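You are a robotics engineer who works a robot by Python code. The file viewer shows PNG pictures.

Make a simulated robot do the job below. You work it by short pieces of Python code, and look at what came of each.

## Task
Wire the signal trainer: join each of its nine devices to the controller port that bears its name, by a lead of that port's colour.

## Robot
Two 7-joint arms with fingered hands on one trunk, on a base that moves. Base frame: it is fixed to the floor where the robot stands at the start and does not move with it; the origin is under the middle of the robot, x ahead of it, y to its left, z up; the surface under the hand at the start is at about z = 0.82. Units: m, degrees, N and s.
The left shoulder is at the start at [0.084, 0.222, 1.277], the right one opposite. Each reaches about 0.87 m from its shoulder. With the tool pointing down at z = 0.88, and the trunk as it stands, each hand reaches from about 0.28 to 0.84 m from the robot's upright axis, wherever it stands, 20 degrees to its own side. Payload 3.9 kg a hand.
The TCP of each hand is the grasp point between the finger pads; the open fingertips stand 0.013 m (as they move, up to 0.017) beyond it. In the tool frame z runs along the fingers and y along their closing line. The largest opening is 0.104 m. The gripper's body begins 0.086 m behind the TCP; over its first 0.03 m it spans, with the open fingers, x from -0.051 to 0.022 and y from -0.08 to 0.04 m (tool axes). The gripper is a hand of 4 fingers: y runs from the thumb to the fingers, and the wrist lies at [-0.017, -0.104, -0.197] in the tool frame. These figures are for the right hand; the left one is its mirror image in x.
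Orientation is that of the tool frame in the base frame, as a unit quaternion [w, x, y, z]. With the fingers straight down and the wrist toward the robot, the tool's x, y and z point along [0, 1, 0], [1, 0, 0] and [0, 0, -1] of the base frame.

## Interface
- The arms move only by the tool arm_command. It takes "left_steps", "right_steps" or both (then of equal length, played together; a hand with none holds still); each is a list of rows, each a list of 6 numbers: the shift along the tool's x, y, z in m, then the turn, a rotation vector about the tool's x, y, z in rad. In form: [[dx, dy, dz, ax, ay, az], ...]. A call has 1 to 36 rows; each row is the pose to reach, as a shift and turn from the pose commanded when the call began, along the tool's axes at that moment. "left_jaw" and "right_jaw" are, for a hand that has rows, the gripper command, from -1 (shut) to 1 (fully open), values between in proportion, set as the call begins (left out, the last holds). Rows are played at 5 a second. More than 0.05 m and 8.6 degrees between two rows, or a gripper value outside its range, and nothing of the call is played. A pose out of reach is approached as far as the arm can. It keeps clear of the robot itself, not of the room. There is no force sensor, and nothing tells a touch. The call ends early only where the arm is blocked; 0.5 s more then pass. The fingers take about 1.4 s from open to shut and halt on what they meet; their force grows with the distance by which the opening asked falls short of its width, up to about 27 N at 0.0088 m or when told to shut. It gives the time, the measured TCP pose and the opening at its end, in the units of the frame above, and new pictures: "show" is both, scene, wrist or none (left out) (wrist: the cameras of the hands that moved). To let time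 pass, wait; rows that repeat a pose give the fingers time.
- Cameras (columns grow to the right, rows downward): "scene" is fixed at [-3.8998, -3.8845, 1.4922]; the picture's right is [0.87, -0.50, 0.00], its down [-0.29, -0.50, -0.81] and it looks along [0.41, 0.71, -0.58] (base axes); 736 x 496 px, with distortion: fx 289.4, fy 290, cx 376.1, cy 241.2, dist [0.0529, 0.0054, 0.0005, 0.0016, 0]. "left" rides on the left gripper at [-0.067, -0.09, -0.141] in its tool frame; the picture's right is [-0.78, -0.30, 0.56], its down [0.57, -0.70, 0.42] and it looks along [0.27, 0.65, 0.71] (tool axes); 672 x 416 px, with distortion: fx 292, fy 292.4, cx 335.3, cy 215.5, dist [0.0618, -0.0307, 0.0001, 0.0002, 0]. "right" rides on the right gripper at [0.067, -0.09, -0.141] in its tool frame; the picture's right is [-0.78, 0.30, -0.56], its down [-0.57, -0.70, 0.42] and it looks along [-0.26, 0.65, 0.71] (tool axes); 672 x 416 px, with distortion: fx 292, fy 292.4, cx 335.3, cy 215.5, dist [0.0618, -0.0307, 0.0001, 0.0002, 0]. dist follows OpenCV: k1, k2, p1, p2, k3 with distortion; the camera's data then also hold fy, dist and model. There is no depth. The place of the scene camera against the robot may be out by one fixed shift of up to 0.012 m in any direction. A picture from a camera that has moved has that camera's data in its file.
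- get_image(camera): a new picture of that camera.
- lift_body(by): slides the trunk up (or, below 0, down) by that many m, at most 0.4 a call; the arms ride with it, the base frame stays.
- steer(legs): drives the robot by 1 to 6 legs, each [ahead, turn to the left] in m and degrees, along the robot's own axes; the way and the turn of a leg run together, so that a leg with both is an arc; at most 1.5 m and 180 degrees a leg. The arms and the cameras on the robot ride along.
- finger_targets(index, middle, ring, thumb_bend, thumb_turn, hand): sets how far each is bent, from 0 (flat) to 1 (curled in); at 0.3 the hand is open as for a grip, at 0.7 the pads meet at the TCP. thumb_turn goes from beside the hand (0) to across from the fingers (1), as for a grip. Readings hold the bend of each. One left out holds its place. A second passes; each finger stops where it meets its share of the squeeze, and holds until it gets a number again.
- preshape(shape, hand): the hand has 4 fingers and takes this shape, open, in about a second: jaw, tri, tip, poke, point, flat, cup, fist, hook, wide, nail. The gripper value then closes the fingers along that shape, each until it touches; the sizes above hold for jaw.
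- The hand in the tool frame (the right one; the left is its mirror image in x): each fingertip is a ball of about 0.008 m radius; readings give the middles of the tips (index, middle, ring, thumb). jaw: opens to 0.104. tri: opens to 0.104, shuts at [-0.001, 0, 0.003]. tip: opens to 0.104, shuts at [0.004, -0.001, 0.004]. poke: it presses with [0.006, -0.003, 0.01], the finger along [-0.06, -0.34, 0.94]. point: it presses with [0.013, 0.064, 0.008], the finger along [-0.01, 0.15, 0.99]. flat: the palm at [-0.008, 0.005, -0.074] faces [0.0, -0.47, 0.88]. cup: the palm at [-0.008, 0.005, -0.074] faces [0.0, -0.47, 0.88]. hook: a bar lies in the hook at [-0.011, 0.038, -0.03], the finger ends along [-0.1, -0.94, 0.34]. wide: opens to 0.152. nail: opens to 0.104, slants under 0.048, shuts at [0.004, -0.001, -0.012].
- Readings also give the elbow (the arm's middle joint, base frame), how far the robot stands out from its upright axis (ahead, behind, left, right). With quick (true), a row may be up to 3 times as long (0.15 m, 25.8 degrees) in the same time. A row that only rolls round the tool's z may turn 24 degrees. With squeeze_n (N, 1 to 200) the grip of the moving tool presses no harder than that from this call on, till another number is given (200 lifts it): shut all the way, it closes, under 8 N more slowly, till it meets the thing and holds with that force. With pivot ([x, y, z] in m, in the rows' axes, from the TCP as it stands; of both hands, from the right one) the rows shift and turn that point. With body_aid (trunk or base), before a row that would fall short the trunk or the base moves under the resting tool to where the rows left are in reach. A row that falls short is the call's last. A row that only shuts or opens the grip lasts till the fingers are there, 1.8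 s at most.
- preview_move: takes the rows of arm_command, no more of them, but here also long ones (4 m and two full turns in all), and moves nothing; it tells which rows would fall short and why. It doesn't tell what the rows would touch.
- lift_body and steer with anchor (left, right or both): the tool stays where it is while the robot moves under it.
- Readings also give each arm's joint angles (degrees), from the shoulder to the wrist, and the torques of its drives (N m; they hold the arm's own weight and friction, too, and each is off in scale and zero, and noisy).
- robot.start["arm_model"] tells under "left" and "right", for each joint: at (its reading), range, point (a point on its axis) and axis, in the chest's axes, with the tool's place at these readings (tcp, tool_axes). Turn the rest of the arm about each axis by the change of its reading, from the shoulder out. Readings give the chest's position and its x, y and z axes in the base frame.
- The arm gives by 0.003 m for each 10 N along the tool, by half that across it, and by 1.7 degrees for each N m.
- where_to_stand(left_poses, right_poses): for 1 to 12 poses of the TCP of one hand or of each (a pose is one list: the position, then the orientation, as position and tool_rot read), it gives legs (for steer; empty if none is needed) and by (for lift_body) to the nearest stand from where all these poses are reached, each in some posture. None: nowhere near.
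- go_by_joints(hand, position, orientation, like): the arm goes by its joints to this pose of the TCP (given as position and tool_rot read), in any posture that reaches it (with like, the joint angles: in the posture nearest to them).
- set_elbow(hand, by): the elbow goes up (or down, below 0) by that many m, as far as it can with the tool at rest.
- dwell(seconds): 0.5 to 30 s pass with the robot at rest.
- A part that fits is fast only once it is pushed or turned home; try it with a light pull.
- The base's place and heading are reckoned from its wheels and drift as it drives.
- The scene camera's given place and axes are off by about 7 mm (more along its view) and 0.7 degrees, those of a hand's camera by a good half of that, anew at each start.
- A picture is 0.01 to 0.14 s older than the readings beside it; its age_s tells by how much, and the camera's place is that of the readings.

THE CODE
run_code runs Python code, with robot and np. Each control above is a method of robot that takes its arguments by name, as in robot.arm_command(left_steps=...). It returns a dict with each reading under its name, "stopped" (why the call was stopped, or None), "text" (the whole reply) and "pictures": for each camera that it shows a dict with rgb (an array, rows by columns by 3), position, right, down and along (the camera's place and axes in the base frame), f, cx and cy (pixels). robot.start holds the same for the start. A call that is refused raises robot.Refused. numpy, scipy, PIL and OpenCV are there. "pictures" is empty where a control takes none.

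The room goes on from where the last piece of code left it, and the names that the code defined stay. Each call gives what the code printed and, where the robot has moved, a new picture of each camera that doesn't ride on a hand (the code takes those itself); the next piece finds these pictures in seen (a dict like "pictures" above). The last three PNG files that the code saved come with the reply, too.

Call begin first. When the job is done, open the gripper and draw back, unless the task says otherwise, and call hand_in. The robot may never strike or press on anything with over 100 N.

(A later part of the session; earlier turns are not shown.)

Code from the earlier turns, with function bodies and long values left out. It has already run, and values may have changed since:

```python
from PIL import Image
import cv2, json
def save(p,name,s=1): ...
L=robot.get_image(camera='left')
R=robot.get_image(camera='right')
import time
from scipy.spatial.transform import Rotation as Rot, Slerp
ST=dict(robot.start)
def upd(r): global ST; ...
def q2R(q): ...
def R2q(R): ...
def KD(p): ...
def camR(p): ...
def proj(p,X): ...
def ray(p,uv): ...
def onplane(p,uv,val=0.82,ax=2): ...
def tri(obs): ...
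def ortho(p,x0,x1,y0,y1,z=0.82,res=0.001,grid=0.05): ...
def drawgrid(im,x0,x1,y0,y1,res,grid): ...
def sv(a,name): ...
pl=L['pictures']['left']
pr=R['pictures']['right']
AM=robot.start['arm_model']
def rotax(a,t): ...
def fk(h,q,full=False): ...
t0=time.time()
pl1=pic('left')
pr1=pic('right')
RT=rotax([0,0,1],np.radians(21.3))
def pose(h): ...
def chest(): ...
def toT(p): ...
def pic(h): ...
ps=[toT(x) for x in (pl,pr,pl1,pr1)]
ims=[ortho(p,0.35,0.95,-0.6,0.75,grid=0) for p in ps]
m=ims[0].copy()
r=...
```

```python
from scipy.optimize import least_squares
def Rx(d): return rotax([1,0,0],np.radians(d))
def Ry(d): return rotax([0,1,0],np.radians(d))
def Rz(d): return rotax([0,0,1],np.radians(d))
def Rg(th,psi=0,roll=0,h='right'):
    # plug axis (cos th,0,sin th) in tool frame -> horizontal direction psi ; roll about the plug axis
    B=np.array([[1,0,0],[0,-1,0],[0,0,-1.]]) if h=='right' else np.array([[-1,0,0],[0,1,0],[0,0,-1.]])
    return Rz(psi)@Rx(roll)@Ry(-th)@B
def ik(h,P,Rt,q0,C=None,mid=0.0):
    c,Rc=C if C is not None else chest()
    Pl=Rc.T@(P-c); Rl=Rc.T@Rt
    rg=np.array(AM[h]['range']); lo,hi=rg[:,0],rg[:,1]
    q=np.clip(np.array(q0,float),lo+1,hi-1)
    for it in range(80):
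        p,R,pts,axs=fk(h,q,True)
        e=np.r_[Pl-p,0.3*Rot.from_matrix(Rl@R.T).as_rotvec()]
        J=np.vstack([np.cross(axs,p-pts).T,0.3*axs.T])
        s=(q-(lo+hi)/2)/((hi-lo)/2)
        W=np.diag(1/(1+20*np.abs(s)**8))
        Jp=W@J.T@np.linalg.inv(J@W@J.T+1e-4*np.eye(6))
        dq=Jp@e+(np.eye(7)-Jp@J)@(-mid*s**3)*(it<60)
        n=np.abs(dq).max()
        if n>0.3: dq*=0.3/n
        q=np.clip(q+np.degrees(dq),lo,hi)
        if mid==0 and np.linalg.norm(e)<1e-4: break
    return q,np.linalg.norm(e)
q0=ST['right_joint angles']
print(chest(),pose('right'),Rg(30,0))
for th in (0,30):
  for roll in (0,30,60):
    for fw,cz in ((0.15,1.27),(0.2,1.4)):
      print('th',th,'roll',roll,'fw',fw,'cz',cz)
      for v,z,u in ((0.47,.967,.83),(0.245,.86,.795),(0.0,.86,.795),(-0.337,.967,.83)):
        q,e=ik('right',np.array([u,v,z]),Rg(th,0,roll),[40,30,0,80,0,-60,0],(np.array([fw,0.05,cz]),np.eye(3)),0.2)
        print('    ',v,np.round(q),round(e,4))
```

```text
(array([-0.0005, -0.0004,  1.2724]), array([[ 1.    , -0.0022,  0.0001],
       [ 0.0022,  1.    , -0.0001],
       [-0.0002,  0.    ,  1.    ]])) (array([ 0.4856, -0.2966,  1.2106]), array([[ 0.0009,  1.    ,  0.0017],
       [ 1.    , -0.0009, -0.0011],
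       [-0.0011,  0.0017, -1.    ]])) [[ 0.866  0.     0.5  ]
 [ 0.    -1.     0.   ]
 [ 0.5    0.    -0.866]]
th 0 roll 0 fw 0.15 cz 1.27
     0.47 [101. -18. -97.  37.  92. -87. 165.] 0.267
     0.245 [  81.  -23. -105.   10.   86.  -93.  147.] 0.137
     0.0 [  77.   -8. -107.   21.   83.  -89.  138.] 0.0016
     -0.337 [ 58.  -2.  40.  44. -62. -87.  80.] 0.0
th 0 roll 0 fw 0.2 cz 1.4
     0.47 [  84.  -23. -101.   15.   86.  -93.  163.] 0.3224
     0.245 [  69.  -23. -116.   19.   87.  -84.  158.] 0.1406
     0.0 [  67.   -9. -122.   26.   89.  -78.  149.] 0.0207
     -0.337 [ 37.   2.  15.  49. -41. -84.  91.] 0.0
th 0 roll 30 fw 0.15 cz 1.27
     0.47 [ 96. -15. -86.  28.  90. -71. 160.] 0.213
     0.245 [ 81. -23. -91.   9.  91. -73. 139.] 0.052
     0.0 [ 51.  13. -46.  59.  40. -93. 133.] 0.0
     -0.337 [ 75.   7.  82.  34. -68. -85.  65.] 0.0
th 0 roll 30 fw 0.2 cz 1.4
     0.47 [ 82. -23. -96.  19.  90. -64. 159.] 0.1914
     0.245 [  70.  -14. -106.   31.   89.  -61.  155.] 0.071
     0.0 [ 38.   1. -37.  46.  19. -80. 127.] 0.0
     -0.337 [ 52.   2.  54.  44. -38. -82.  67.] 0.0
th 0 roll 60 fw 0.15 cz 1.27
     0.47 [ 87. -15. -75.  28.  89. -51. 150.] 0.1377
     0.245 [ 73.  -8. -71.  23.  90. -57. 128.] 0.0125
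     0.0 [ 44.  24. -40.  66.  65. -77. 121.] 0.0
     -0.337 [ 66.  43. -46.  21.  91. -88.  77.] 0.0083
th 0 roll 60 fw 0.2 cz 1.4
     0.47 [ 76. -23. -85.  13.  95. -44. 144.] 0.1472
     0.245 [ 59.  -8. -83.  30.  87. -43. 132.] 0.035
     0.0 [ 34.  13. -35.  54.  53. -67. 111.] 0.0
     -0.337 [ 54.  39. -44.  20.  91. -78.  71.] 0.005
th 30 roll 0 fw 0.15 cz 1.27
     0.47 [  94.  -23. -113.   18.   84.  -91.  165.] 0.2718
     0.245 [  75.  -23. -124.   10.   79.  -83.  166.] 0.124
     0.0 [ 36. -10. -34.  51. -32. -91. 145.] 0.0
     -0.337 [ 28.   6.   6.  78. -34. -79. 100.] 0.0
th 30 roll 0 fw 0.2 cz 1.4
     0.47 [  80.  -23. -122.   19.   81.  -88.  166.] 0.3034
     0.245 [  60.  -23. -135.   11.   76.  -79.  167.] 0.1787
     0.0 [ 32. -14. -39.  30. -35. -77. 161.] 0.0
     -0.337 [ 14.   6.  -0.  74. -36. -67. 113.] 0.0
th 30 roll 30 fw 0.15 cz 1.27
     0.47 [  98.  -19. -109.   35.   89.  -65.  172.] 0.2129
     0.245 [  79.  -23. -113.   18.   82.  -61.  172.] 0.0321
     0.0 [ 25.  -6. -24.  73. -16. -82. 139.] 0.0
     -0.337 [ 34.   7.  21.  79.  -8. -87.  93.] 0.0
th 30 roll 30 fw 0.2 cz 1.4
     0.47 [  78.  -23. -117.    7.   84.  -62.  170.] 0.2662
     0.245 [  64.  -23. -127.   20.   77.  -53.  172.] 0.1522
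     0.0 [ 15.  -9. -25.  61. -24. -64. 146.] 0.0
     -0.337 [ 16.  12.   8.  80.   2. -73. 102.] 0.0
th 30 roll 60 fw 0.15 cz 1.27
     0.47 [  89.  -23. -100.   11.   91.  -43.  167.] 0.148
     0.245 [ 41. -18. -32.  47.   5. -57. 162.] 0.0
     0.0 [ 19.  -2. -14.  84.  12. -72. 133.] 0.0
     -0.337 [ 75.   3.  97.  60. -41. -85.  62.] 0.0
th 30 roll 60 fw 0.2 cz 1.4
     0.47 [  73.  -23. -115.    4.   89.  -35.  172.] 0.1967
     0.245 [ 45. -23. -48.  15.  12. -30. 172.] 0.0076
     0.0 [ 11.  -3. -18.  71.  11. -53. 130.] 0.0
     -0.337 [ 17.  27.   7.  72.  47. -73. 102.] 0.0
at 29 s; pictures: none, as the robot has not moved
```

```python
sc=toT(robot.start['pictures']['scene'])
for n,c in dict(corner=(325,455),wallL=(190,462),leg1=(160,660),legfarL=(280,478),leg2=(388,575),backtableleg=(160,490),base=(245,555)).items():
    print(n,onplane(sc,(400+c[0]/4,c[1]/4),0.0))
print(onplane(sc,(400+210/4,402/4),0.82),onplane(sc,(400+195/4,300/4),0.82),onplane(sc,(400+305/4,312/4),0.82))
def margin(h,q):
    rg=np.array(AM[h]['range']); return np.minimum(q-rg[:,0],rg[:,1]-q).min()
def stand(u,v,hd,cz): return (np.array([u,v,cz]),Rz(hd))
qn=[30,20,0,80,0,-60,90]
for st in [(0.2,0.4),(0.2,0.5)]:
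  for cz in (1.27,):
   for hd in (-40,-20,0):
    print(st,hd,cz)
    for v,z,u in ((0.47,.967,.83),(0.27,.967,.83),(0.245,.86,.795),(0.07,.86,.795),(-0.11,.86,.795)):
        out=[]
        for roll in (0,20):
            q,e=ik('right',np.array([u,v,z]),Rg(28,0,roll),qn,stand(*st,hd,cz),0.2); out.append('%s m%d e%.3f'%(np.round(q).astype(int),margin('right',q),e))
        print('    ',v,out)
```

```text
corner [1.1181 1.469  0.    ]
wallL [0.3479 1.4696 0.    ]
leg1 [-0.7543 -1.3014  0.    ]
legfarL [0.6762 1.0368 0.    ]
leg2 [ 0.4498 -0.567   0.    ]
backtableleg [-0.0042  0.926   0.    ]
base [-0.0049 -0.1961  0.    ]
[-0.7495 -1.3973  0.82  ] [0.0314 0.892  0.82  ] [0.3274 0.3696 0.82  ]
(0.2, 0.4) -40 1.27
     0.47 ['[ 107  -23 -104   25   76  -83  162] m0 e0.257', '[107 -23 -99  26  84 -69 161] m0 e0.172']
     0.27 ['[  94  -23 -106   34   64  -76  153] m0 e0.079', '[ 81 -17 -81  46  48 -75 150] m6 e0.000']
     0.245 ['[  76  -23 -112   33   50  -72  159] m0 e0.063', '[ 60 -16 -78  46  26 -70 148] m6 e0.000']
     0.07 ['[ 56  -9 -70  40   4 -69 137] m14 e0.000', '[ 54  -3 -59  48  18 -65 128] m19 e0.000']
     -0.11 ['[  71   -3 -112   19   57  -42  132] m16 e0.001', '[  76    3 -110   23   89  -38  113] m21 e0.010']
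(0.2, 0.4) -20 1.27
     0.47 ['[  96  -23 -107   31   73  -89  166] m0 e0.213', '[ 82 -23 -79  37  48 -83 165] m0 e0.000']
     0.27 ['[ 50 -10 -51  58 -11 -99 136] m12 e0.000', '[ 45  -6 -42  70  -1 -95 135] m16 e0.000']
     0.245 ['[ 36  -9 -52  56 -22 -89 140] m13 e0.000', '[ 31  -5 -42  69 -11 -84 135] m17 e0.000']
     0.07 ['[ 27   1 -31  67 -29 -77 121] m24 e0.000', '[ 27   5 -25  74  -7 -77 116] m27 e0.000']
     -0.11 ['[ 31   9 -13  58 -23 -61 106] m32 e0.000', '[ 35  14 -10  59   4 -66  98] m37 e0.000']
(0.2, 0.4) 0 1.27
     0.47 ['[  57  -17  -46   44   -9 -107  151] m6 e0.000', '[  44  -14  -35   64  -12 -102  149] m9 e0.000']
     0.27 ['[  27   -9  -20   78  -44 -100  119] m13 e0.000', '[  25   -7  -15   89  -25 -100  121] m15 e0.000']
     0.245 ['[ 15  -5 -25  77 -43 -90 129] m18 e0.000', '[ 12  -2 -20  89 -24 -87 126] m21 e0.000']
     0.07 ['[  9   4  -8  86 -37 -78 113] m27 e0.000', '[  9   7  -1  93 -14 -80 108] m29 e0.000']
     -0.11 ['[ 13  12  13  78 -26 -63  96] m34 e0.000', '[ 15  18  17  79   0 -72  89] m40 e0.000']
(0.2, 0.5) -40 1.27
     0.47 ['[  99  -23 -107   25   71  -78  155] m0 e0.148', '[ 99 -23 -99  36  76 -68 158] m0 e0.122']
     0.27 ['[ 77 -14 -83  43  31 -80 143] m8 e0.000', '[ 70  -8 -67  52  33 -77 138] m15 e0.000']
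     0.245 ['[ 60 -15 -81  39  13 -73 145] m8 e0.000', '[ 54  -8 -65  50  18 -69 136] m15 e0.000']
     0.07 ['[ 57  -4 -64  33   5 -59 129] m18 e0.000', '[ 60   1 -59  37  29 -56 118] m24 e0.000']
     -0.11 ['[  77    4 -141   25   86  -28  134] m5 e0.037', '[  72    2 -101    7   96  -37   91] m5 e0.055']
(0.2, 0.5) -20 1.27
     0.47 ['[ 71 -17 -74  43  24 -98 155] m5 e0.000', '[ 56 -13 -54  59  10 -95 149] m10 e0.000']
     0.27 ['[ 41  -5 -37  67 -22 -94 123] m17 e0.000', '[ 40  -1 -31  76  -4 -93 123] m22 e0.000']
     0.245 ['[ 29  -3 -39  64 -28 -83 128] m20 e0.000', '[ 27   1 -32  74 -10 -80 124] m23 e0.000']
     0.07 ['[ 28   6 -21  65 -26 -69 113] m29 e0.000', '[ 30  10 -16  69  -1 -71 106] m33 e0.000']
     -0.11 ['[ 40  14  -5  41 -19 -49  99] m37 e0.000', '[ 48  23 -14  34  19 -53  89] m32 e0.000']
(0.2, 0.5) 0 1.27
     0.47 ['[  37  -14  -29   65  -37 -105  132] m9 e0.000', '[  32  -10  -25   79  -23 -102  134] m12 e0.000']
     0.27 ['[ 22  -5 -11  87 -43 -94 109] m18 e0.000', '[ 23  -3  -4  94 -23 -96 109] m18 e0.000']
     0.245 ['[ 10   0 -15  84 -41 -83 119] m23 e0.000', '[  9   3 -10  93 -19 -83 116] m25 e0.000']
     0.07 ['[ 10   9   3  84 -31 -70 104] m31 e0.000', '[ 12  12  10  88  -6 -76  98] m35 e0.000']
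     -0.11 ['[ 20  18  25  65 -21 -54  85] m40 e0.000', '[ 22  28  23  61   8 -65  80] m50 e0.000']
at 29 s; pictures: none, as the robot has not moved
```

```python
def mkrows(P0,R0,way,step=0.03,ang=7.0):
    rows=[]; Pa,Ra=P0,R0
    for Pb,Rb in way:
        rv=Rot.from_matrix(Ra.T@Rb).as_rotvec()
        n=max(1,int(np.ceil(np.linalg.norm(Pb-Pa)/step-1e-6)),int(np.ceil(np.degrees(np.linalg.norm(rv))/ang-1e-6)))
        for i in range(1,n+1):
            P=Pa+(Pb-Pa)*i/n; R=Ra@Rot.from_rotvec(rv*i/n).as_matrix()
            rows.append([float(x) for x in np.r_[R0.T@(P-P0),Rot.from_matrix(R0.T@R).as_rotvec()]])
        Pa,Ra=Pb,Rb
    return rows
def err(h,P,R):
    p,r=pose(h); return np.linalg.norm(p-P),np.degrees(np.linalg.norm(Rot.from_matrix(r.T@R).as_rotvec()))
class Fail(Exception): pass
def path(h,way,step=0.03,ang=7.0,jaw=None,tol=0.006,**kw):
    way=[(np.array(p,float),r) for p,r in way]
    for P,R in way:
        for k in range(4):
            P0,R0=pose(h); rows=mkrows(P0,R0,[(P,R)],step,ang)
            a={h+'_steps':rows[:36]}; a.update(kw)
            if jaw is not None: a[h+'_jaw']=jaw
            r=upd(robot.arm_command(**a))
            if r['stopped']: print('STOPPED',r['stopped'],pose(h)[0],ST[h+'_joint angles']); raise Fail(r['stopped'])
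            if len(rows)<=36: break
        e=err(h,P,R)
        if e[0]>tol or e[1]>3: print('off target',e,pose(h)[0],ST[h+'_joint angles'],r['text'][:300]); raise Fail('off')
    return r
def goto(h,P,R=None,**kw): return path(h,[(P,pose(h)[1] if R is None else R)],**kw)
def rel(h,d,step=0.01,dR=None,jaw=None,hold=0,**kw):
    P0,R0=pose(h); rows=mkrows(P0,R0,[(P0+np.array(d,float),R0 if dR is None else dR@R0)],step,4.0)
    rows+= [rows[-1]]*hold
    a={h+'_steps':rows}; a.update(kw)
    if jaw is not None: a[h+'_jaw']=jaw
    r=upd(robot.arm_command(**a))
    if r['stopped']: print('STOPPED',r['stopped'])
    return r
def prev(h,way):
    P0,R0=pose(h); rows=mkrows(P0,R0,[(np.array(p,float),r) for p,r in way],0.2,30)
    return robot.preview_move(**{h+'_steps':rows})['text']
def jaw(h,j,**kw): return upd(robot.arm_command(**{h+'_steps':[[0]*6],h+'_jaw':j},**kw))
upd(robot.preshape(shape='tip',hand='right'))
goto('left',[0.48,0.17,1.14]); print(pose('left')[0],ST['left_joint angles'])
r=upd(robot.steer(legs=[[0,66],[0.49,0],[0,-66]])); print(r['text']); print(chest())
save(pic('left'),'l.png',2); save(pic('right'),'r.png',2)
```

```text
[0.4769 0.1675 1.1394] [29.2, 48.8, -20.7, 142.5, 39.5, -108.2, 57.3]
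time: 40.1
left_position: [0.8395, 0.3577, 1.139]
left_tool_rot: [0.001, 0.817, 0.577, 0.001]
left_width: 0.1038
left_shape: jaw
left_bend: [0.3, 0.3, 0.3, 0.3, 0.98]
left_fingertips: [[-0.0119, 0.0592, 0.0028], [0.0109, 0.0599, 0.0047], [0.0342, 0.0599, 0.001], [-0.0004, -0.0599, 0.0011]]
left_joint angles: [29.2, 48.8, -20.6, 142.4, 39.6, -108.2, 57.2]
left_joint torques: [9.68, 4.96, 6.88, 2.19, -1.15, 0.67, 0.0]
left_elbow: [0.6878, 0.679, 1.1203]
right_position: [0.6905, -0.0828, 1.2104]
right_tool_rot: [0.0, 0.817, 0.576, -0.001]
right_width: 0.1002
right_shape: tip
right_bend: [0.3, 0.93, 0.95, 0.18, 0.98]
right_fingertips: [[0.0115, 0.0576, 0.0039], [-0.0109, -0.0032, -0.0458], [-0.031, -0.0068, -0.0541], [0.0003, -0.06, 0.0005]]
right_joint angles: [25.9, 48.4, 8.7, 135.5, 52.3, -114.9, 36.0]
right_joint torques: [12.24, 8.01, 4.27, 1.54, -0.83, 0.57, 0.02]
right_elbow: [0.3868, -0.1147, 1.1201]
trunk travel left (down, up): [-0.725, 0.215]
robot x, y, heading: [0.3325, 0.3598, -19.5]
stands out: [0.556, 0.242, 0.496, 0.511]
chest position: [0.3332, 0.3595, 1.2716]
chest axes: [[0.942, -0.3357, -0.0002], [0.3357, 0.942, 0.0002], [0.0001, -0.0003, 1.0]]
(array([0.1799, 0.456 , 1.2716]), array([[ 0.9996, -0.0294,  0.0002],
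       [ 0.0294,  0.9996, -0.0002],
       [-0.0002,  0.0002,  1.    ]]))
at 40 s; pictures: scene, l.png, r.png
```

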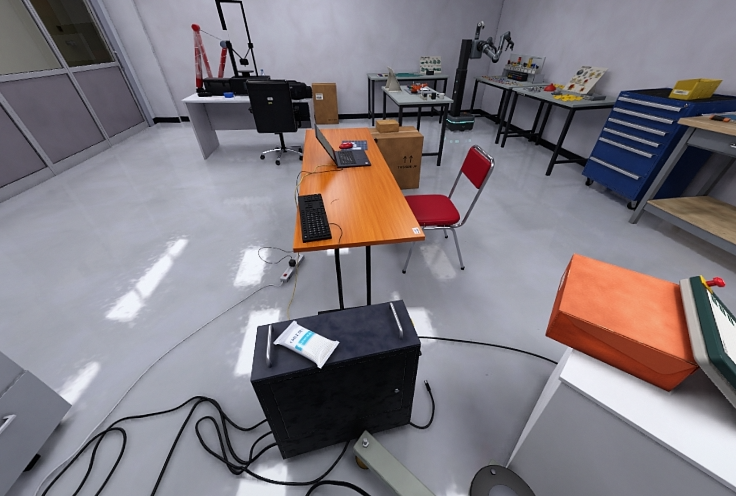

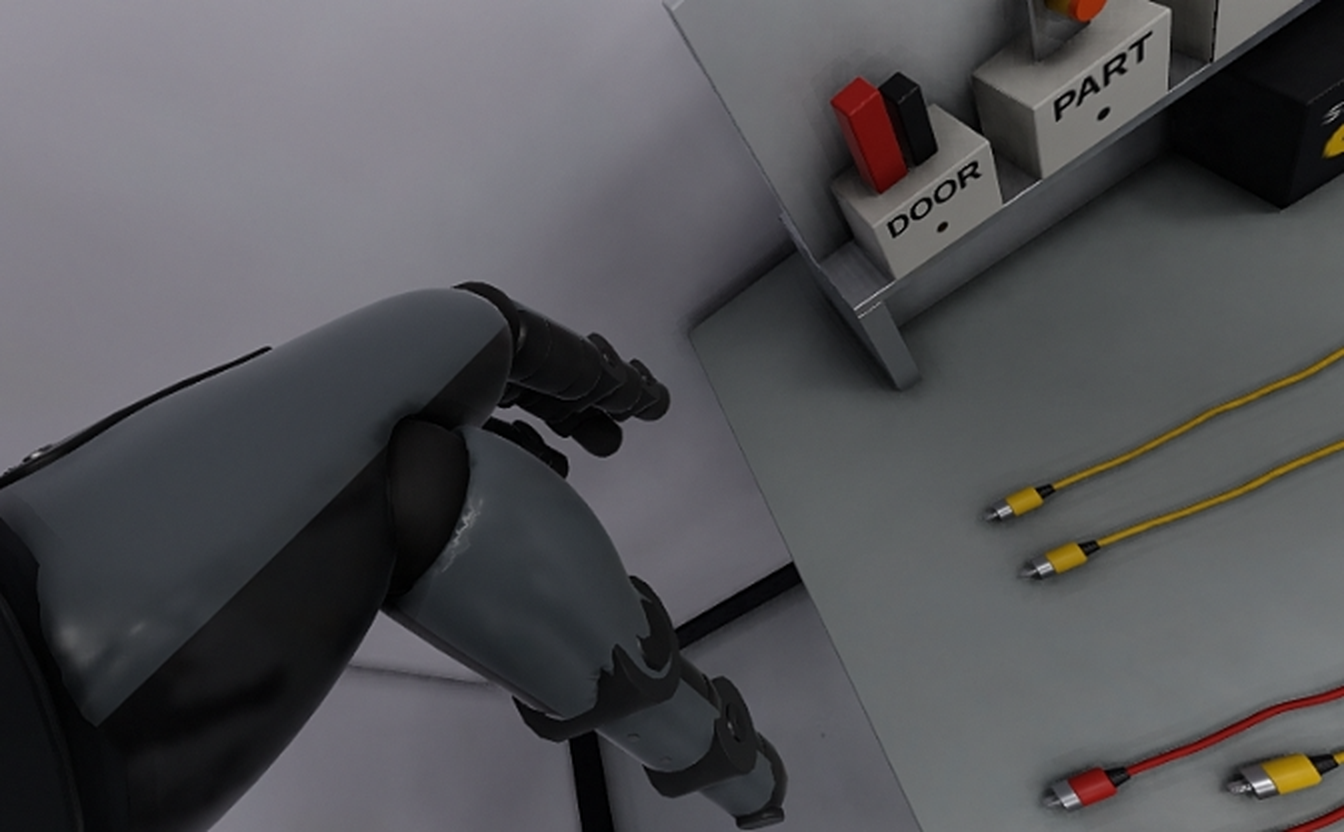

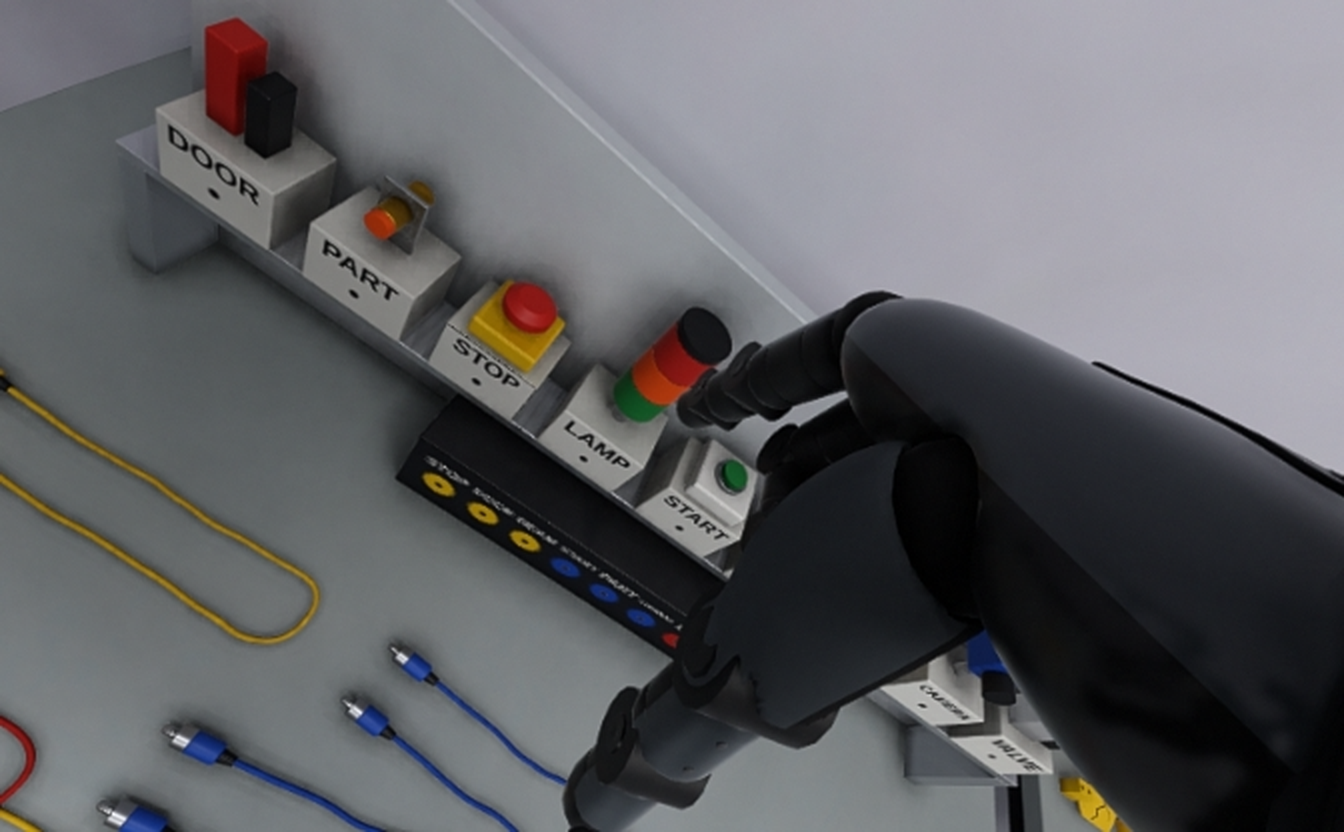

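```python
CAL=[]
def cal(h):
    p=pic(h); CAL.append(p); return p
cal('left'); cal('right')
way=[([0.62,0.12,1.08],Rg(15,60)),([0.66,0.10,0.98],Rg(28,30)),([0.70,0.10,0.92],Rg(28,0))]
print(prev('right',way))
for P,R_ in way:
    goto('right',P,R_); cal('right'); print(err('right',np.array(P),R_),ST['right_joint angles'],chest()[0])
save(CAL[-1],'r.png',2); save(CAL[-2],'r2.png',2); save(pic('left'),'l.png',2)
```

```text
every row is in reach
right fingertips at the last pose, as now bent (base frame): [[0.679, -0.219, 0.923], [0.66, -0.146, 0.955], [0.643, -0.135, 0.954], [0.711, -0.105, 0.919]]
(np.float64(0.0026368498898015347), np.float64(0.1792766839812448)) [6.3, 1.1, 17.2, 144.0, 1.3, -110.4, 22.2] [0.1782 0.4562 1.2709]
(np.float64(0.0019705271876454336), np.float64(0.170037267657552)) [-12.9, 2.0, 4.8, 132.3, -13.0, -78.0, 62.0] [0.1789 0.4553 1.2723]
(np.float64(0.0022669659089455335), np.float64(0.17858875761768792)) [-4.2, 9.7, -7.7, 110.4, -32.4, -86.5, 106.6] [0.1804 0.4554 1.272 ]
at 45 s; pictures: scene, r.png, r2.png, l.png
```

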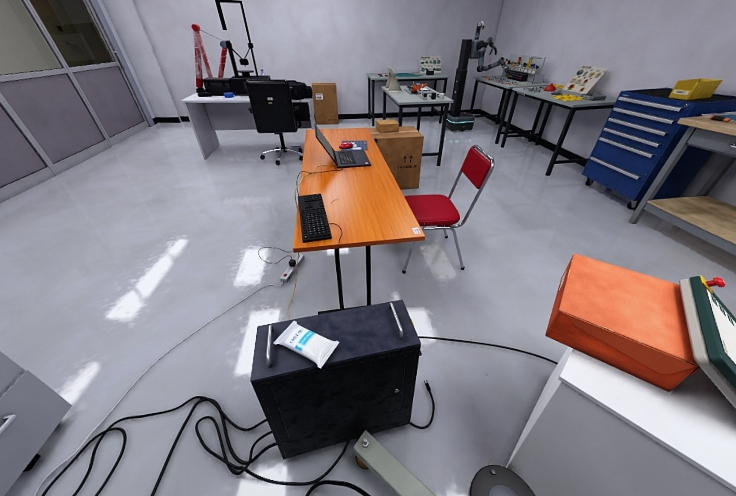

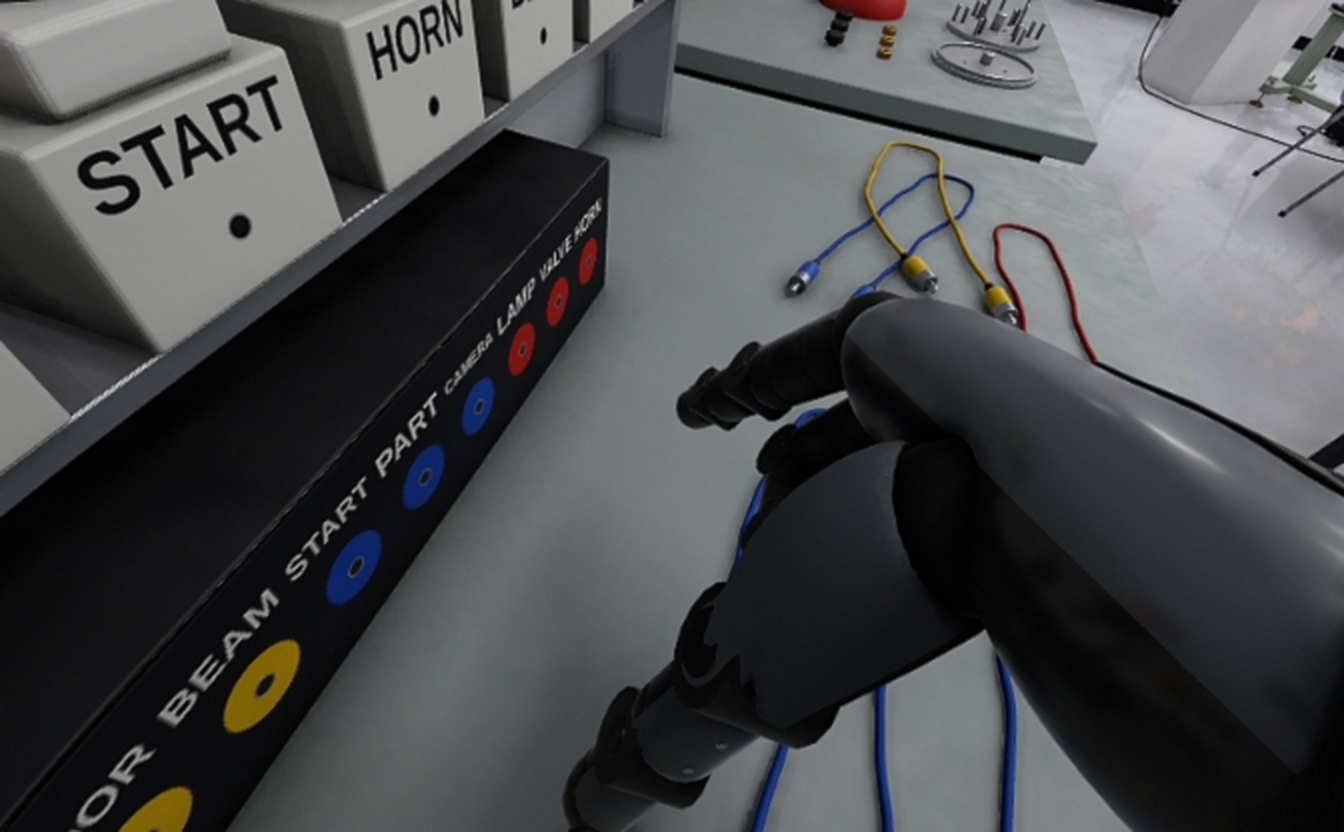

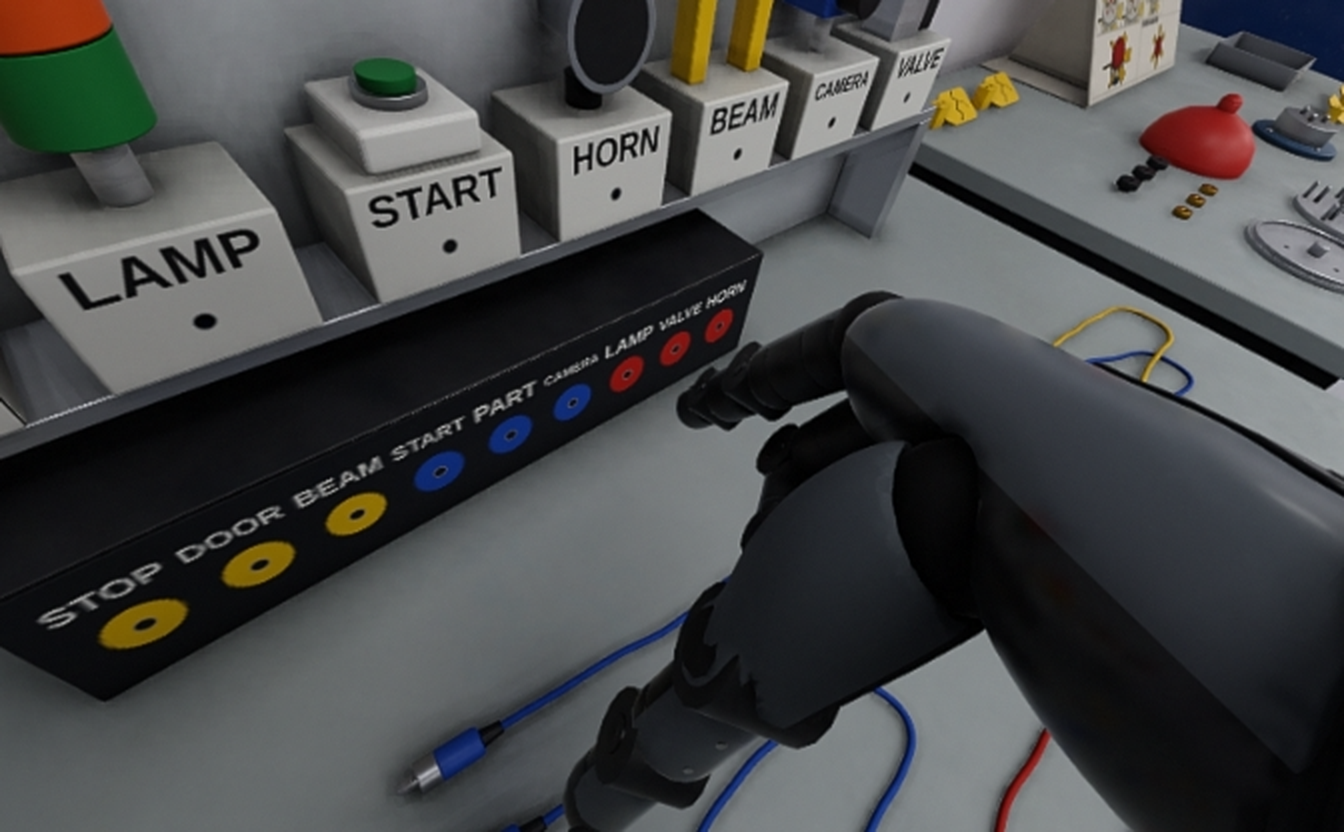

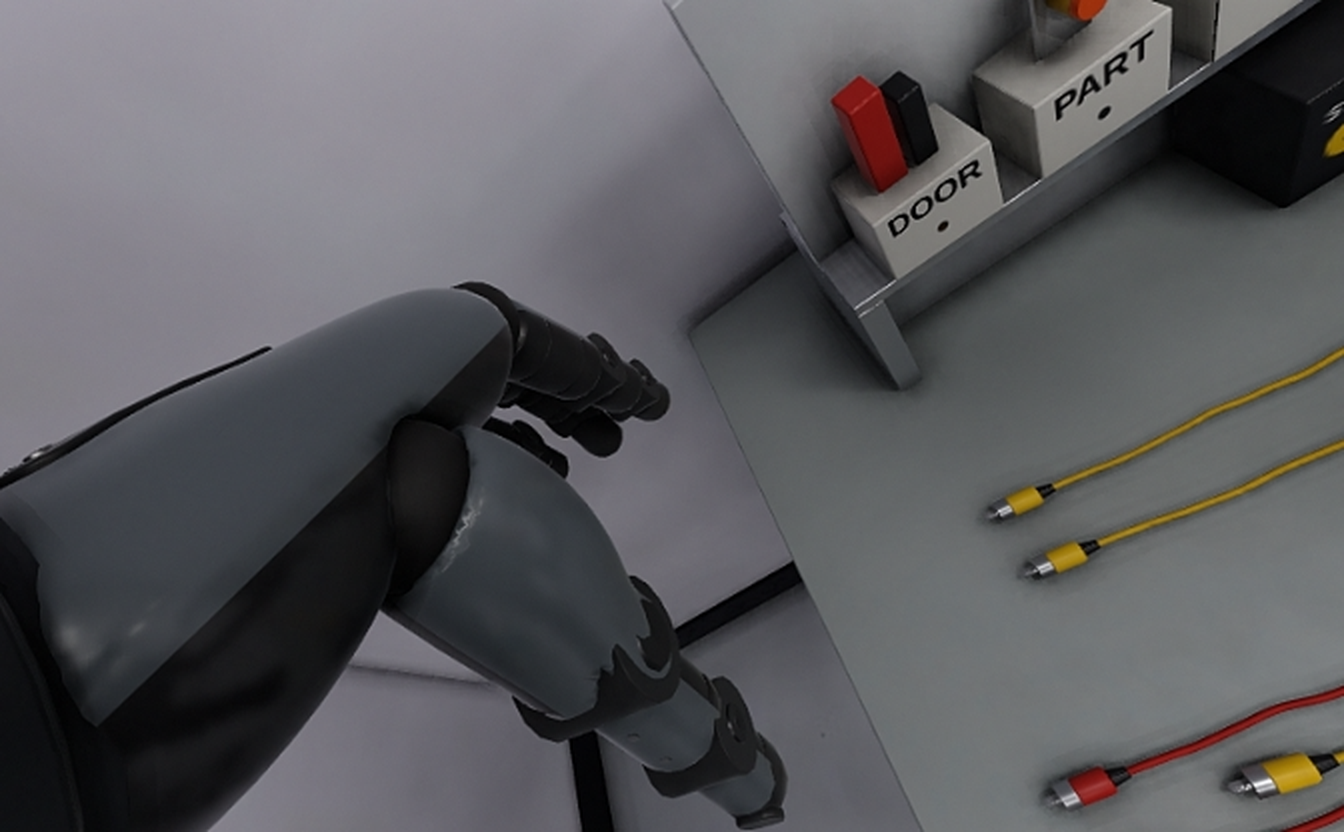

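```python
def orth(M):
    U,_,Vt=np.linalg.svd(M); return U@Vt
HE={}
for h in('left','right'):
    pp=[p for p in CAL if p['h']==h]
    HE[h]=(np.mean([p['tcp'][1].T@(p['position']-p['tcp'][0]) for p in pp],0),orth(np.mean([p['tcp'][1].T@camR(p) for p in pp],0)))
    print(h,[p['tcp'][1].T@(p['position']-p['tcp'][0]) for p in pp],HE[h])
def lookpose(h,C,T,px,roll):
    C=np.array(C,float);T=np.array(T,float)
    d=(T-C)/np.linalg.norm(T-C); dc=np.array([(px[0]-335.3)/292,(px[1]-215.5)/292,1]); dc/=np.linalg.norm(dc)
    def fr(d,dn):
        r=np.cross(dn,d); r/=np.linalg.norm(r); return np.array([r,np.cross(d,r),d]).T
    Rc=rotax(d,np.radians(roll))@fr(d,np.array([0,0,-1.]))@fr(dc,np.array([0,1.,0])).T
    Rt=Rc@HE[h][1].T; return C-Rt@HE[h][0],Rt
# coarse sphere models (tool frame, right hand)
HS=np.array([[0.006,0.015,0.003,.01],[0,-0.015,0.003,.01],[0.01,0.04,-0.03,.012],[0.01,0.045,-0.07,.015],[-0.035,0.04,-0.07,.015],[-0.035,0.02,-0.035,.012],[0,-0.045,-0.04,.015],[-0.01,-0.05,-0.09,.03],[-0.015,0.0,-0.1,.04],[-0.017,-0.05,-0.14,.04],[-0.017,-0.104,-0.197,.05],[0.067,-0.09,-0.141,.03]])
def body(h,P,R,q=None,C=None):
    S=HS.copy()
    if h=='left': S[:,0]*=-1
    out=np.c_[S[:,:3]@R.T+P,S[:,3]]
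    if q is not None:
        c,Rc=C if C is not None else chest(); _,_,pts,_=fk(h,q,True); pts=pts@Rc.T+c
        arm=[np.r_[pts[5]+(pts[3]-pts[5])*t,.05] for t in np.linspace(0,1,6)]+[np.r_[pts[3]+(pts[1]-pts[3])*t,.06] for t in np.linspace(0.2,0.8,4)]
        out=np.vstack([out,arm])
    return out
def gap(A,B): return (np.linalg.norm(A[:,None,:3]-B[None,:,:3],axis=2)-A[:,None,3]-B[None,:,3]).min()
ql=[20,30,0,100,0,-60,40]
for v in (0.245,-0.11):
  T=np.array([0.81,v,0.86]); Pr=T-[0.02,0,0]; qr,e=ik('right',Pr,Rg(28,0,10),qn,None,0.2); B=body('right',Pr,Rg(28,0,10),qr)
  for off in ([-0.12,0.24,0.08],[-0.17,0.22,0.12]):
    for px in ((430,150),(500,250)):
      for roll in (-90,-60,-30,0,30,60):
        P,R_=lookpose('left',T+off,T,px,roll); q,e=ik('left',P,R_,ql,None,0.2); A=body('left',P,R_,q)
        if e<0.003: print(v,off,px,roll,P,np.round(q).astype(int),'m',int(margin('left',q)),'zmin %.3f umax %.3f gap %.3f'%((A[:,2]-A[:,3]).min(),(A[:,0]+A[:,3]).max(),gap(A,B)))
```

```text
left [array([-0.067 , -0.0893, -0.1417])] (array([-0.067 , -0.0893, -0.1417]), array([[-0.7757,  0.5733,  0.2639],
       [-0.2989, -0.702 ,  0.6464],
       [ 0.5558,  0.4226,  0.7159]]))
right [array([ 0.0671, -0.0898, -0.1407]), array([ 0.0651, -0.0893, -0.1402]), array([ 0.067 , -0.0887, -0.1403]), array([ 0.0677, -0.0889, -0.1417])] (array([ 0.0667, -0.0892, -0.1407]), array([[-0.7768, -0.5716, -0.2642],
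       [ 0.2952, -0.7011,  0.649 ],
       [-0.5563,  0.4262,  0.7134]]))
0.245 [-0.12, 0.24, 0.08] (430, 150) -90 [0.6879 0.333  0.8429] [ 17  13 -41  79  87 -33  54] m 36 zmin 0.770 umax 0.754 gap 0.079
0.245 [-0.12, 0.24, 0.08] (430, 150) -60 [0.7171 0.3564 0.8164] [ 23  12 -38  70  87 -35  23] m 34 zmin 0.774 umax 0.796 gap 0.090
0.245 [-0.12, 0.24, 0.08] (430, 150) -30 [0.7571 0.3782 0.811 ] [ 28  12 -36  65  86 -35  -4] m 34 zmin 0.791 umax 0.834 gap 0.096
0.245 [-0.12, 0.24, 0.08] (430, 150) 0 [0.7971 0.3925 0.8281] [ 32  14 -38  66  83 -31 -26] m 36 zmin 0.810 umax 0.867 gap 0.092
0.245 [-0.12, 0.24, 0.08] (430, 150) 30 [0.8266 0.3956 0.8632] [ 53  29 -84  70  46   7  22] m 52 zmin 0.843 umax 0.872 gap 0.079
0.245 [-0.12, 0.24, 0.08] (430, 150) 60 [0.8374 0.3864 0.9068] [ 47  29 -72  75  24   1   5] m 52 zmin 0.887 umax 0.861 gap 0.036
0.245 [-0.12, 0.24, 0.08] (500, 250) -90 [0.7286 0.3639 0.812 ] [ 11   9 -42  80  36 -25  94] m 31 zmin 0.755 umax 0.775 gap 0.098
0.245 [-0.12, 0.24, 0.08] (500, 250) -60 [0.77   0.384  0.8137] [ 19  12 -45  72  46 -11  65] m 35 zmin 0.776 umax 0.825 gap 0.105
0.245 [-0.12, 0.24, 0.08] (500, 250) -30 [0.808  0.3952 0.8373] [ 32  21 -60  68  58   7  44] m 43 zmin 0.817 umax 0.860 gap 0.106
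0.245 [-0.12, 0.24, 0.08] (500, 250) 0 [0.8324 0.3943 0.8764] [ 39  22 -66  63  41  18  40] m 44 zmin 0.855 umax 0.882 gap 0.099
0.245 [-0.12, 0.24, 0.08] (500, 250) 30 [0.8366 0.3818 0.9205] [ 41  23 -65  63  24  24  29] m 45 zmin 0.894 umax 0.871 gap 0.062
0.245 [-0.12, 0.24, 0.08] (500, 250) 60 [0.8196 0.3608 0.9578] [ 40  24 -63  67   3  27  19] m 47 zmin 0.909 umax 0.840 gap 0.011
0.245 [-0.17, 0.22, 0.12] (430, 150) -90 [0.6597 0.3252 0.8677] [  4  11 -45  96  39 -31  96] m 33 zmin 0.801 umax 0.712 gap 0.071
0.245 [-0.17, 0.22, 0.12] (430, 150) -60 [0.682  0.3562 0.8423] [ 12  18 -48  92  40 -28  74] m 40 zmin 0.804 umax 0.750 gap 0.084
0.245 [-0.17, 0.22, 0.12] (430, 150) -30 [0.7166 0.3859 0.8371] [ 18  22 -49  90  38 -26  53] m 44 zmin 0.819 umax 0.784 gap 0.084
0.245 [-0.17, 0.22, 0.12] (430, 150) 0 [0.7544 0.4061 0.8536] [ 24  24 -51  89  33 -26  34] m 46 zmin 0.837 umax 0.819 gap 0.084
0.245 [-0.17, 0.22, 0.12] (430, 150) 30 [0.7851 0.4115 0.8872] [ 29  25 -53  90  24 -26  18] m 48 zmin 0.868 umax 0.831 gap 0.064
0.245 [-0.17, 0.22, 0.12] (430, 150) 60 [0.8006 0.4007 0.929 ] [ 33  27 -57  93  12 -26   4] m 49 zmin 0.911 umax 0.826 gap 0.024
0.245 [-0.17, 0.22, 0.12] (500, 250) -90 [0.6915 0.3662 0.8381] [ -4   1 -40  92   0 -36 116] m 23 zmin 0.789 umax 0.727 gap 0.083
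0.245 [-0.17, 0.22, 0.12] (500, 250) -60 [0.7284 0.3938 0.8398] [  2   6 -40  87  -4 -24  97] m 28 zmin 0.807 umax 0.773 gap 0.083
0.245 [-0.17, 0.22, 0.12] (500, 250) -30 [0.7652 0.4099 0.8624] [  8   9 -39  84  -3 -15  74] m 32 zmin 0.846 umax 0.808 gap 0.084
0.245 [-0.17, 0.22, 0.12] (500, 250) 0 [0.792  0.4102 0.8998] [ 14  14 -41  85   7  -9  44] m 36 zmin 0.880 umax 0.832 gap 0.084
0.245 [-0.17, 0.22, 0.12] (500, 250) 30 [0.8017 0.3947 0.9421] [ 23  21 -47  88  12  -4  22] m 44 zmin 0.919 umax 0.832 gap 0.047
0.245 [-0.17, 0.22, 0.12] (500, 250) 60 [0.7917 0.3674 0.9779] [ 31  28 -57  90   4  -1  13] m 50 zmin 0.949 umax 0.811 gap 0.001
at 45 s; pictures: none, as the robot has not moved
```

```python
for P,R_ in [([0.70,-0.05,0.95],Rg(28,20,15)),([0.66,-0.12,1.02],Rg(40,50,0)),([0.62,-0.08,1.0],Rg(10,90,0)),([0.68,0.0,0.92],Rg(28,70,0))]:
    goto('right',P,R_); cal('right')
for C,T,px,roll in [([0.58,0.62,1.12],[0.85,0.37,0.93],(480,200),0),([0.60,0.47,1.0],[0.81,0.245,0.86],(480,220),0),([0.56,0.45,1.08],[0.81,0.2,0.9],(450,150),-30),([0.6,0.35,1.02],[0.81,0.1,0.86],(520,220),15)]:
    P,R_=lookpose('left',C,T,px,roll); A=body('left',P,R_); print(P,'zmin %.3f umax %.3f gap %.3f'%((A[:,2]-A[:,3]).min(),(A[:,0]+A[:,3]).max(),gap(A,body('right',*pose('right'),ST['right_joint angles']))))
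    goto('left',P,R_); cal('left'); print(ST['left_joint angles'])
def sheet(ps,name,n=2):
    ims=[p['rgb'] if isinstance(p,dict) else p for p in ps]
    while len(ims)%n: ims.append(np.zeros_like(ims[0]))
    sv(np.vstack([np.hstack(ims[i:i+n]) for i in range(0,len(ims),n)]),name)
sheet(CAL[-8:-4],'a.png'); sheet(CAL[-4:],'b.png')
```

```text
[0.7209 0.5964 1.0099] zmin 0.992 umax 0.762 gap 0.455
[-0.8, 38.9, -20.8, 127.3, 29.1, -41.5, 37.6]
[0.7467 0.4278 0.9038] zmin 0.885 umax 0.788 gap 0.393
[3.8, 10.8, -36.0, 99.0, 8.3, -24.0, 33.6]
[0.6429 0.3978 0.9286] zmin 0.914 umax 0.704 gap 0.335
[-2.9, 12.8, -41.6, 118.8, 8.5, -53.8, 62.5]
[0.7609 0.3139 0.9468] zmin 0.926 umax 0.794 gap 0.273
[20.2, 8.0, -51.5, 86.3, -26.8, -26.0, 63.8]
at 59 s; pictures: scene, a.png, b.png
```

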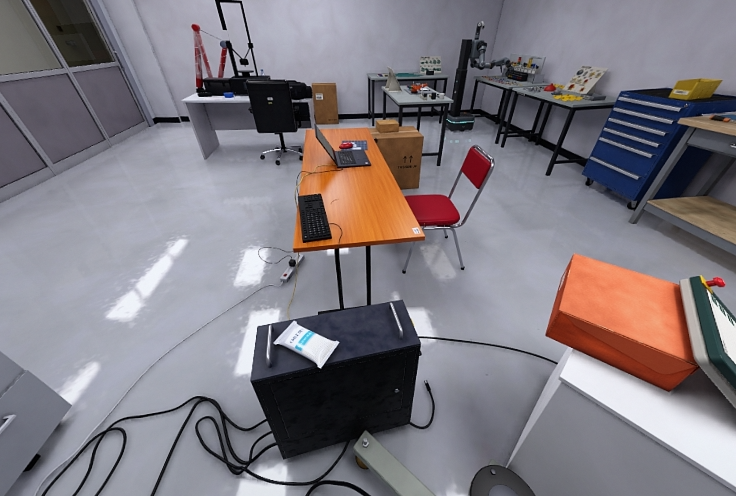

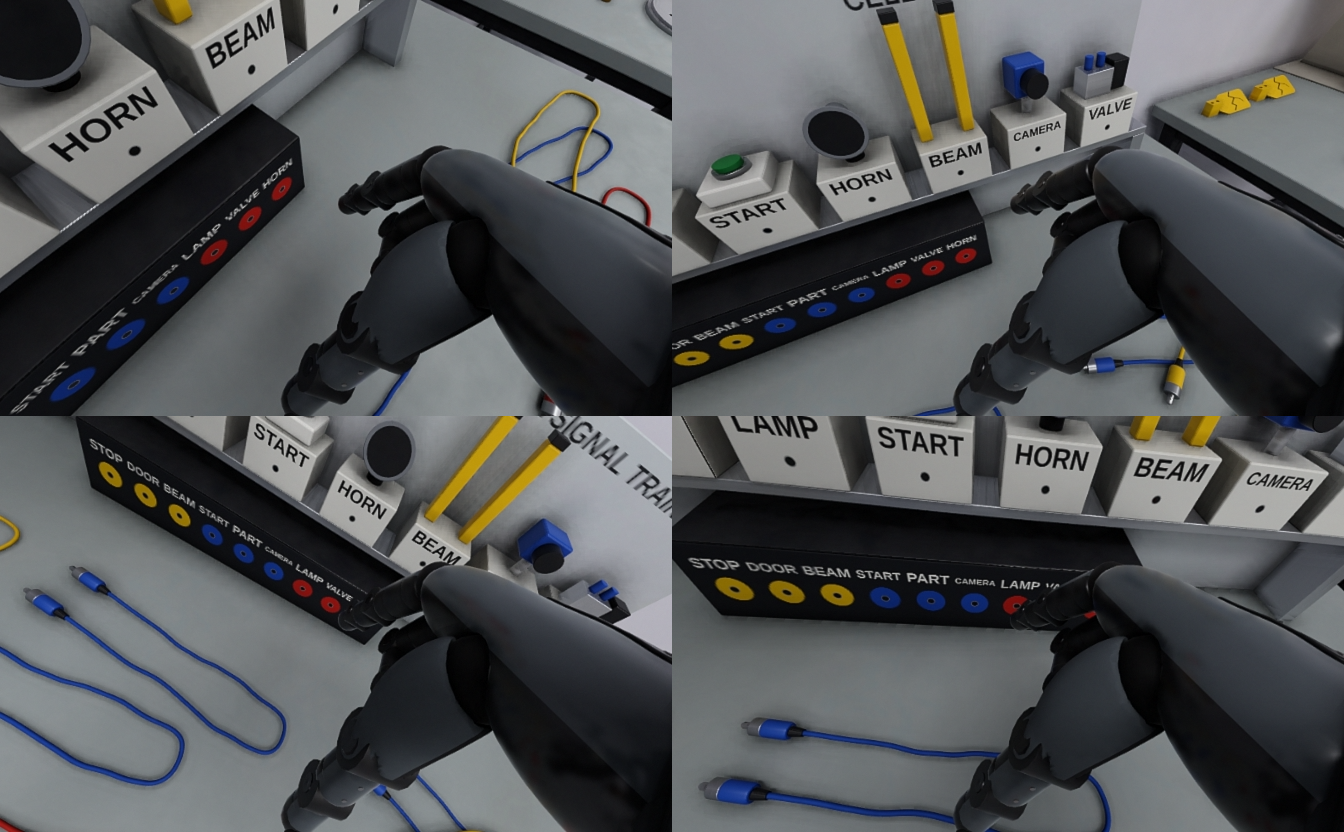

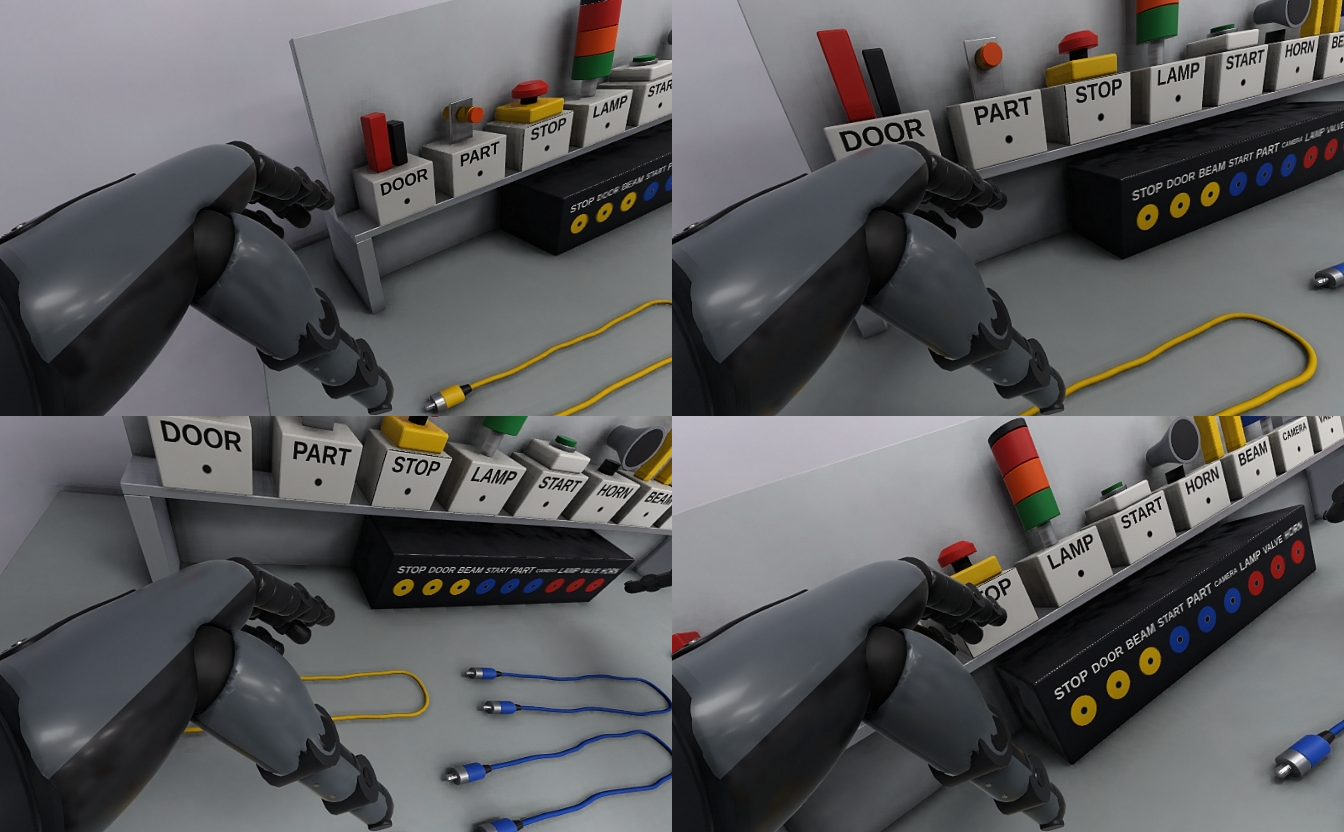

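```python
DEVN=['DOOR','PART','STOP','LAMP','START','HORN','BEAM','CAMERA','VALVE']
PORN=['STOP','DOOR','BEAM','START','PART','CAMERA','LAMP','VALVE','HORN']
PCOL=dict(zip(PORN,'yyybbbrrr'))
print(tri([(CAL[-4],(407,201)),(CAL[-2],(207,52))])[0], tri([(CAL[-1],(411,294)),(CAL[-2],(403,171)),(CAL[-5],(63,172))])[0])
print(tri([(CAL[-8],(134,151)),(CAL[-5],(373,73))])[0], tri([(CAL[-8],(282,187)),(CAL[-7],(293,255)),(CAL[-1],(626,135))])[0])
def patch(p,X,half=0.025,res=0.0004):
    g=np.arange(-half,half+res/2,res)
    V,Z=np.meshgrid(-g,-g)
    P=np.stack([np.full_like(V,X[0]),X[1]+V,X[2]+Z],-1)
    uv=proj(p,P).astype(np.float32)
    ok=(uv[...,0]>=0)&(uv[...,0]<=671)&(uv[...,1]>=0)&(uv[...,1]<=415)
    return cv2.remap(p['rgb'],uv[...,0],uv[...,1],cv2.INTER_LINEAR),ok,P
def colscore(im,c):
    f=im.astype(float); r,g,b=f[...,0],f[...,1],f[...,2]
    return {'y':np.minimum(r,g)-b,'r':r-np.maximum(g,b),'b':b-np.maximum(r,g)}[c]
from scipy import ndimage as ndi
def findsock(p,X,col=None,rad=0.012):
    res=0.0004
    im,ok,P=patch(p,X,0.032 if col else 0.02,res); n=im.shape[0]; c=(n-1)/2
    if col:
        s=colscore(im,col); top=np.percentile(s,96)
        if top<20: return None
        m=ndi.binary_fill_holes(s>top/2); amin,amax=np.pi*(0.0125/res)**2,np.pi*(0.0165/res)**2
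    else:
        g=im.astype(float).mean(2); bg=np.median(g[int(c)-20:int(c)+20,int(c)-20:int(c)+20])
        if bg<70: return None
        m=g<0.6*bg; amin,amax=np.pi*(0.0025/res)**2,np.pi*(0.005/res)**2
    lab,k=ndi.label(m); best=None
    for i in range(1,k+1):
        yy,xx=np.nonzero(lab==i); a=len(yy)
        if not amin<a<amax: continue
        if not ok[ndi.binary_dilation(lab==i,iterations=2)].all(): continue
        ev=np.linalg.eigvalsh(np.cov(xx,yy))
        if ev[1]/ev[0]>(1.2 if col else 1.8) or a/(4*np.pi*np.sqrt(ev[0]*ev[1]))<0.97: continue
        d=np.hypot(xx.mean()-c,yy.mean()-c)*res
        if d<rad and (best is None or d<best[0]):
            if not col:
                w=np.clip(0.85*bg-g,0,None)*ndi.binary_dilation(lab==i,iterations=4); Q=(P*w[...,None]).sum((0,1))/w.sum()
            else: Q=P[yy,xx].mean(0)
            best=(d,Q,np.sqrt(a/np.pi)*res)
    return None if best is None else (proj(p,best[1]),best[2])
```

```text
[0.8517 0.4709 0.9684] [0.8195 0.2458 0.8586]
[ 0.8419 -0.0313  0.9706] [ 0.8154 -0.1099  0.8594]
at 59 s; pictures: none, as the robot has not moved
```

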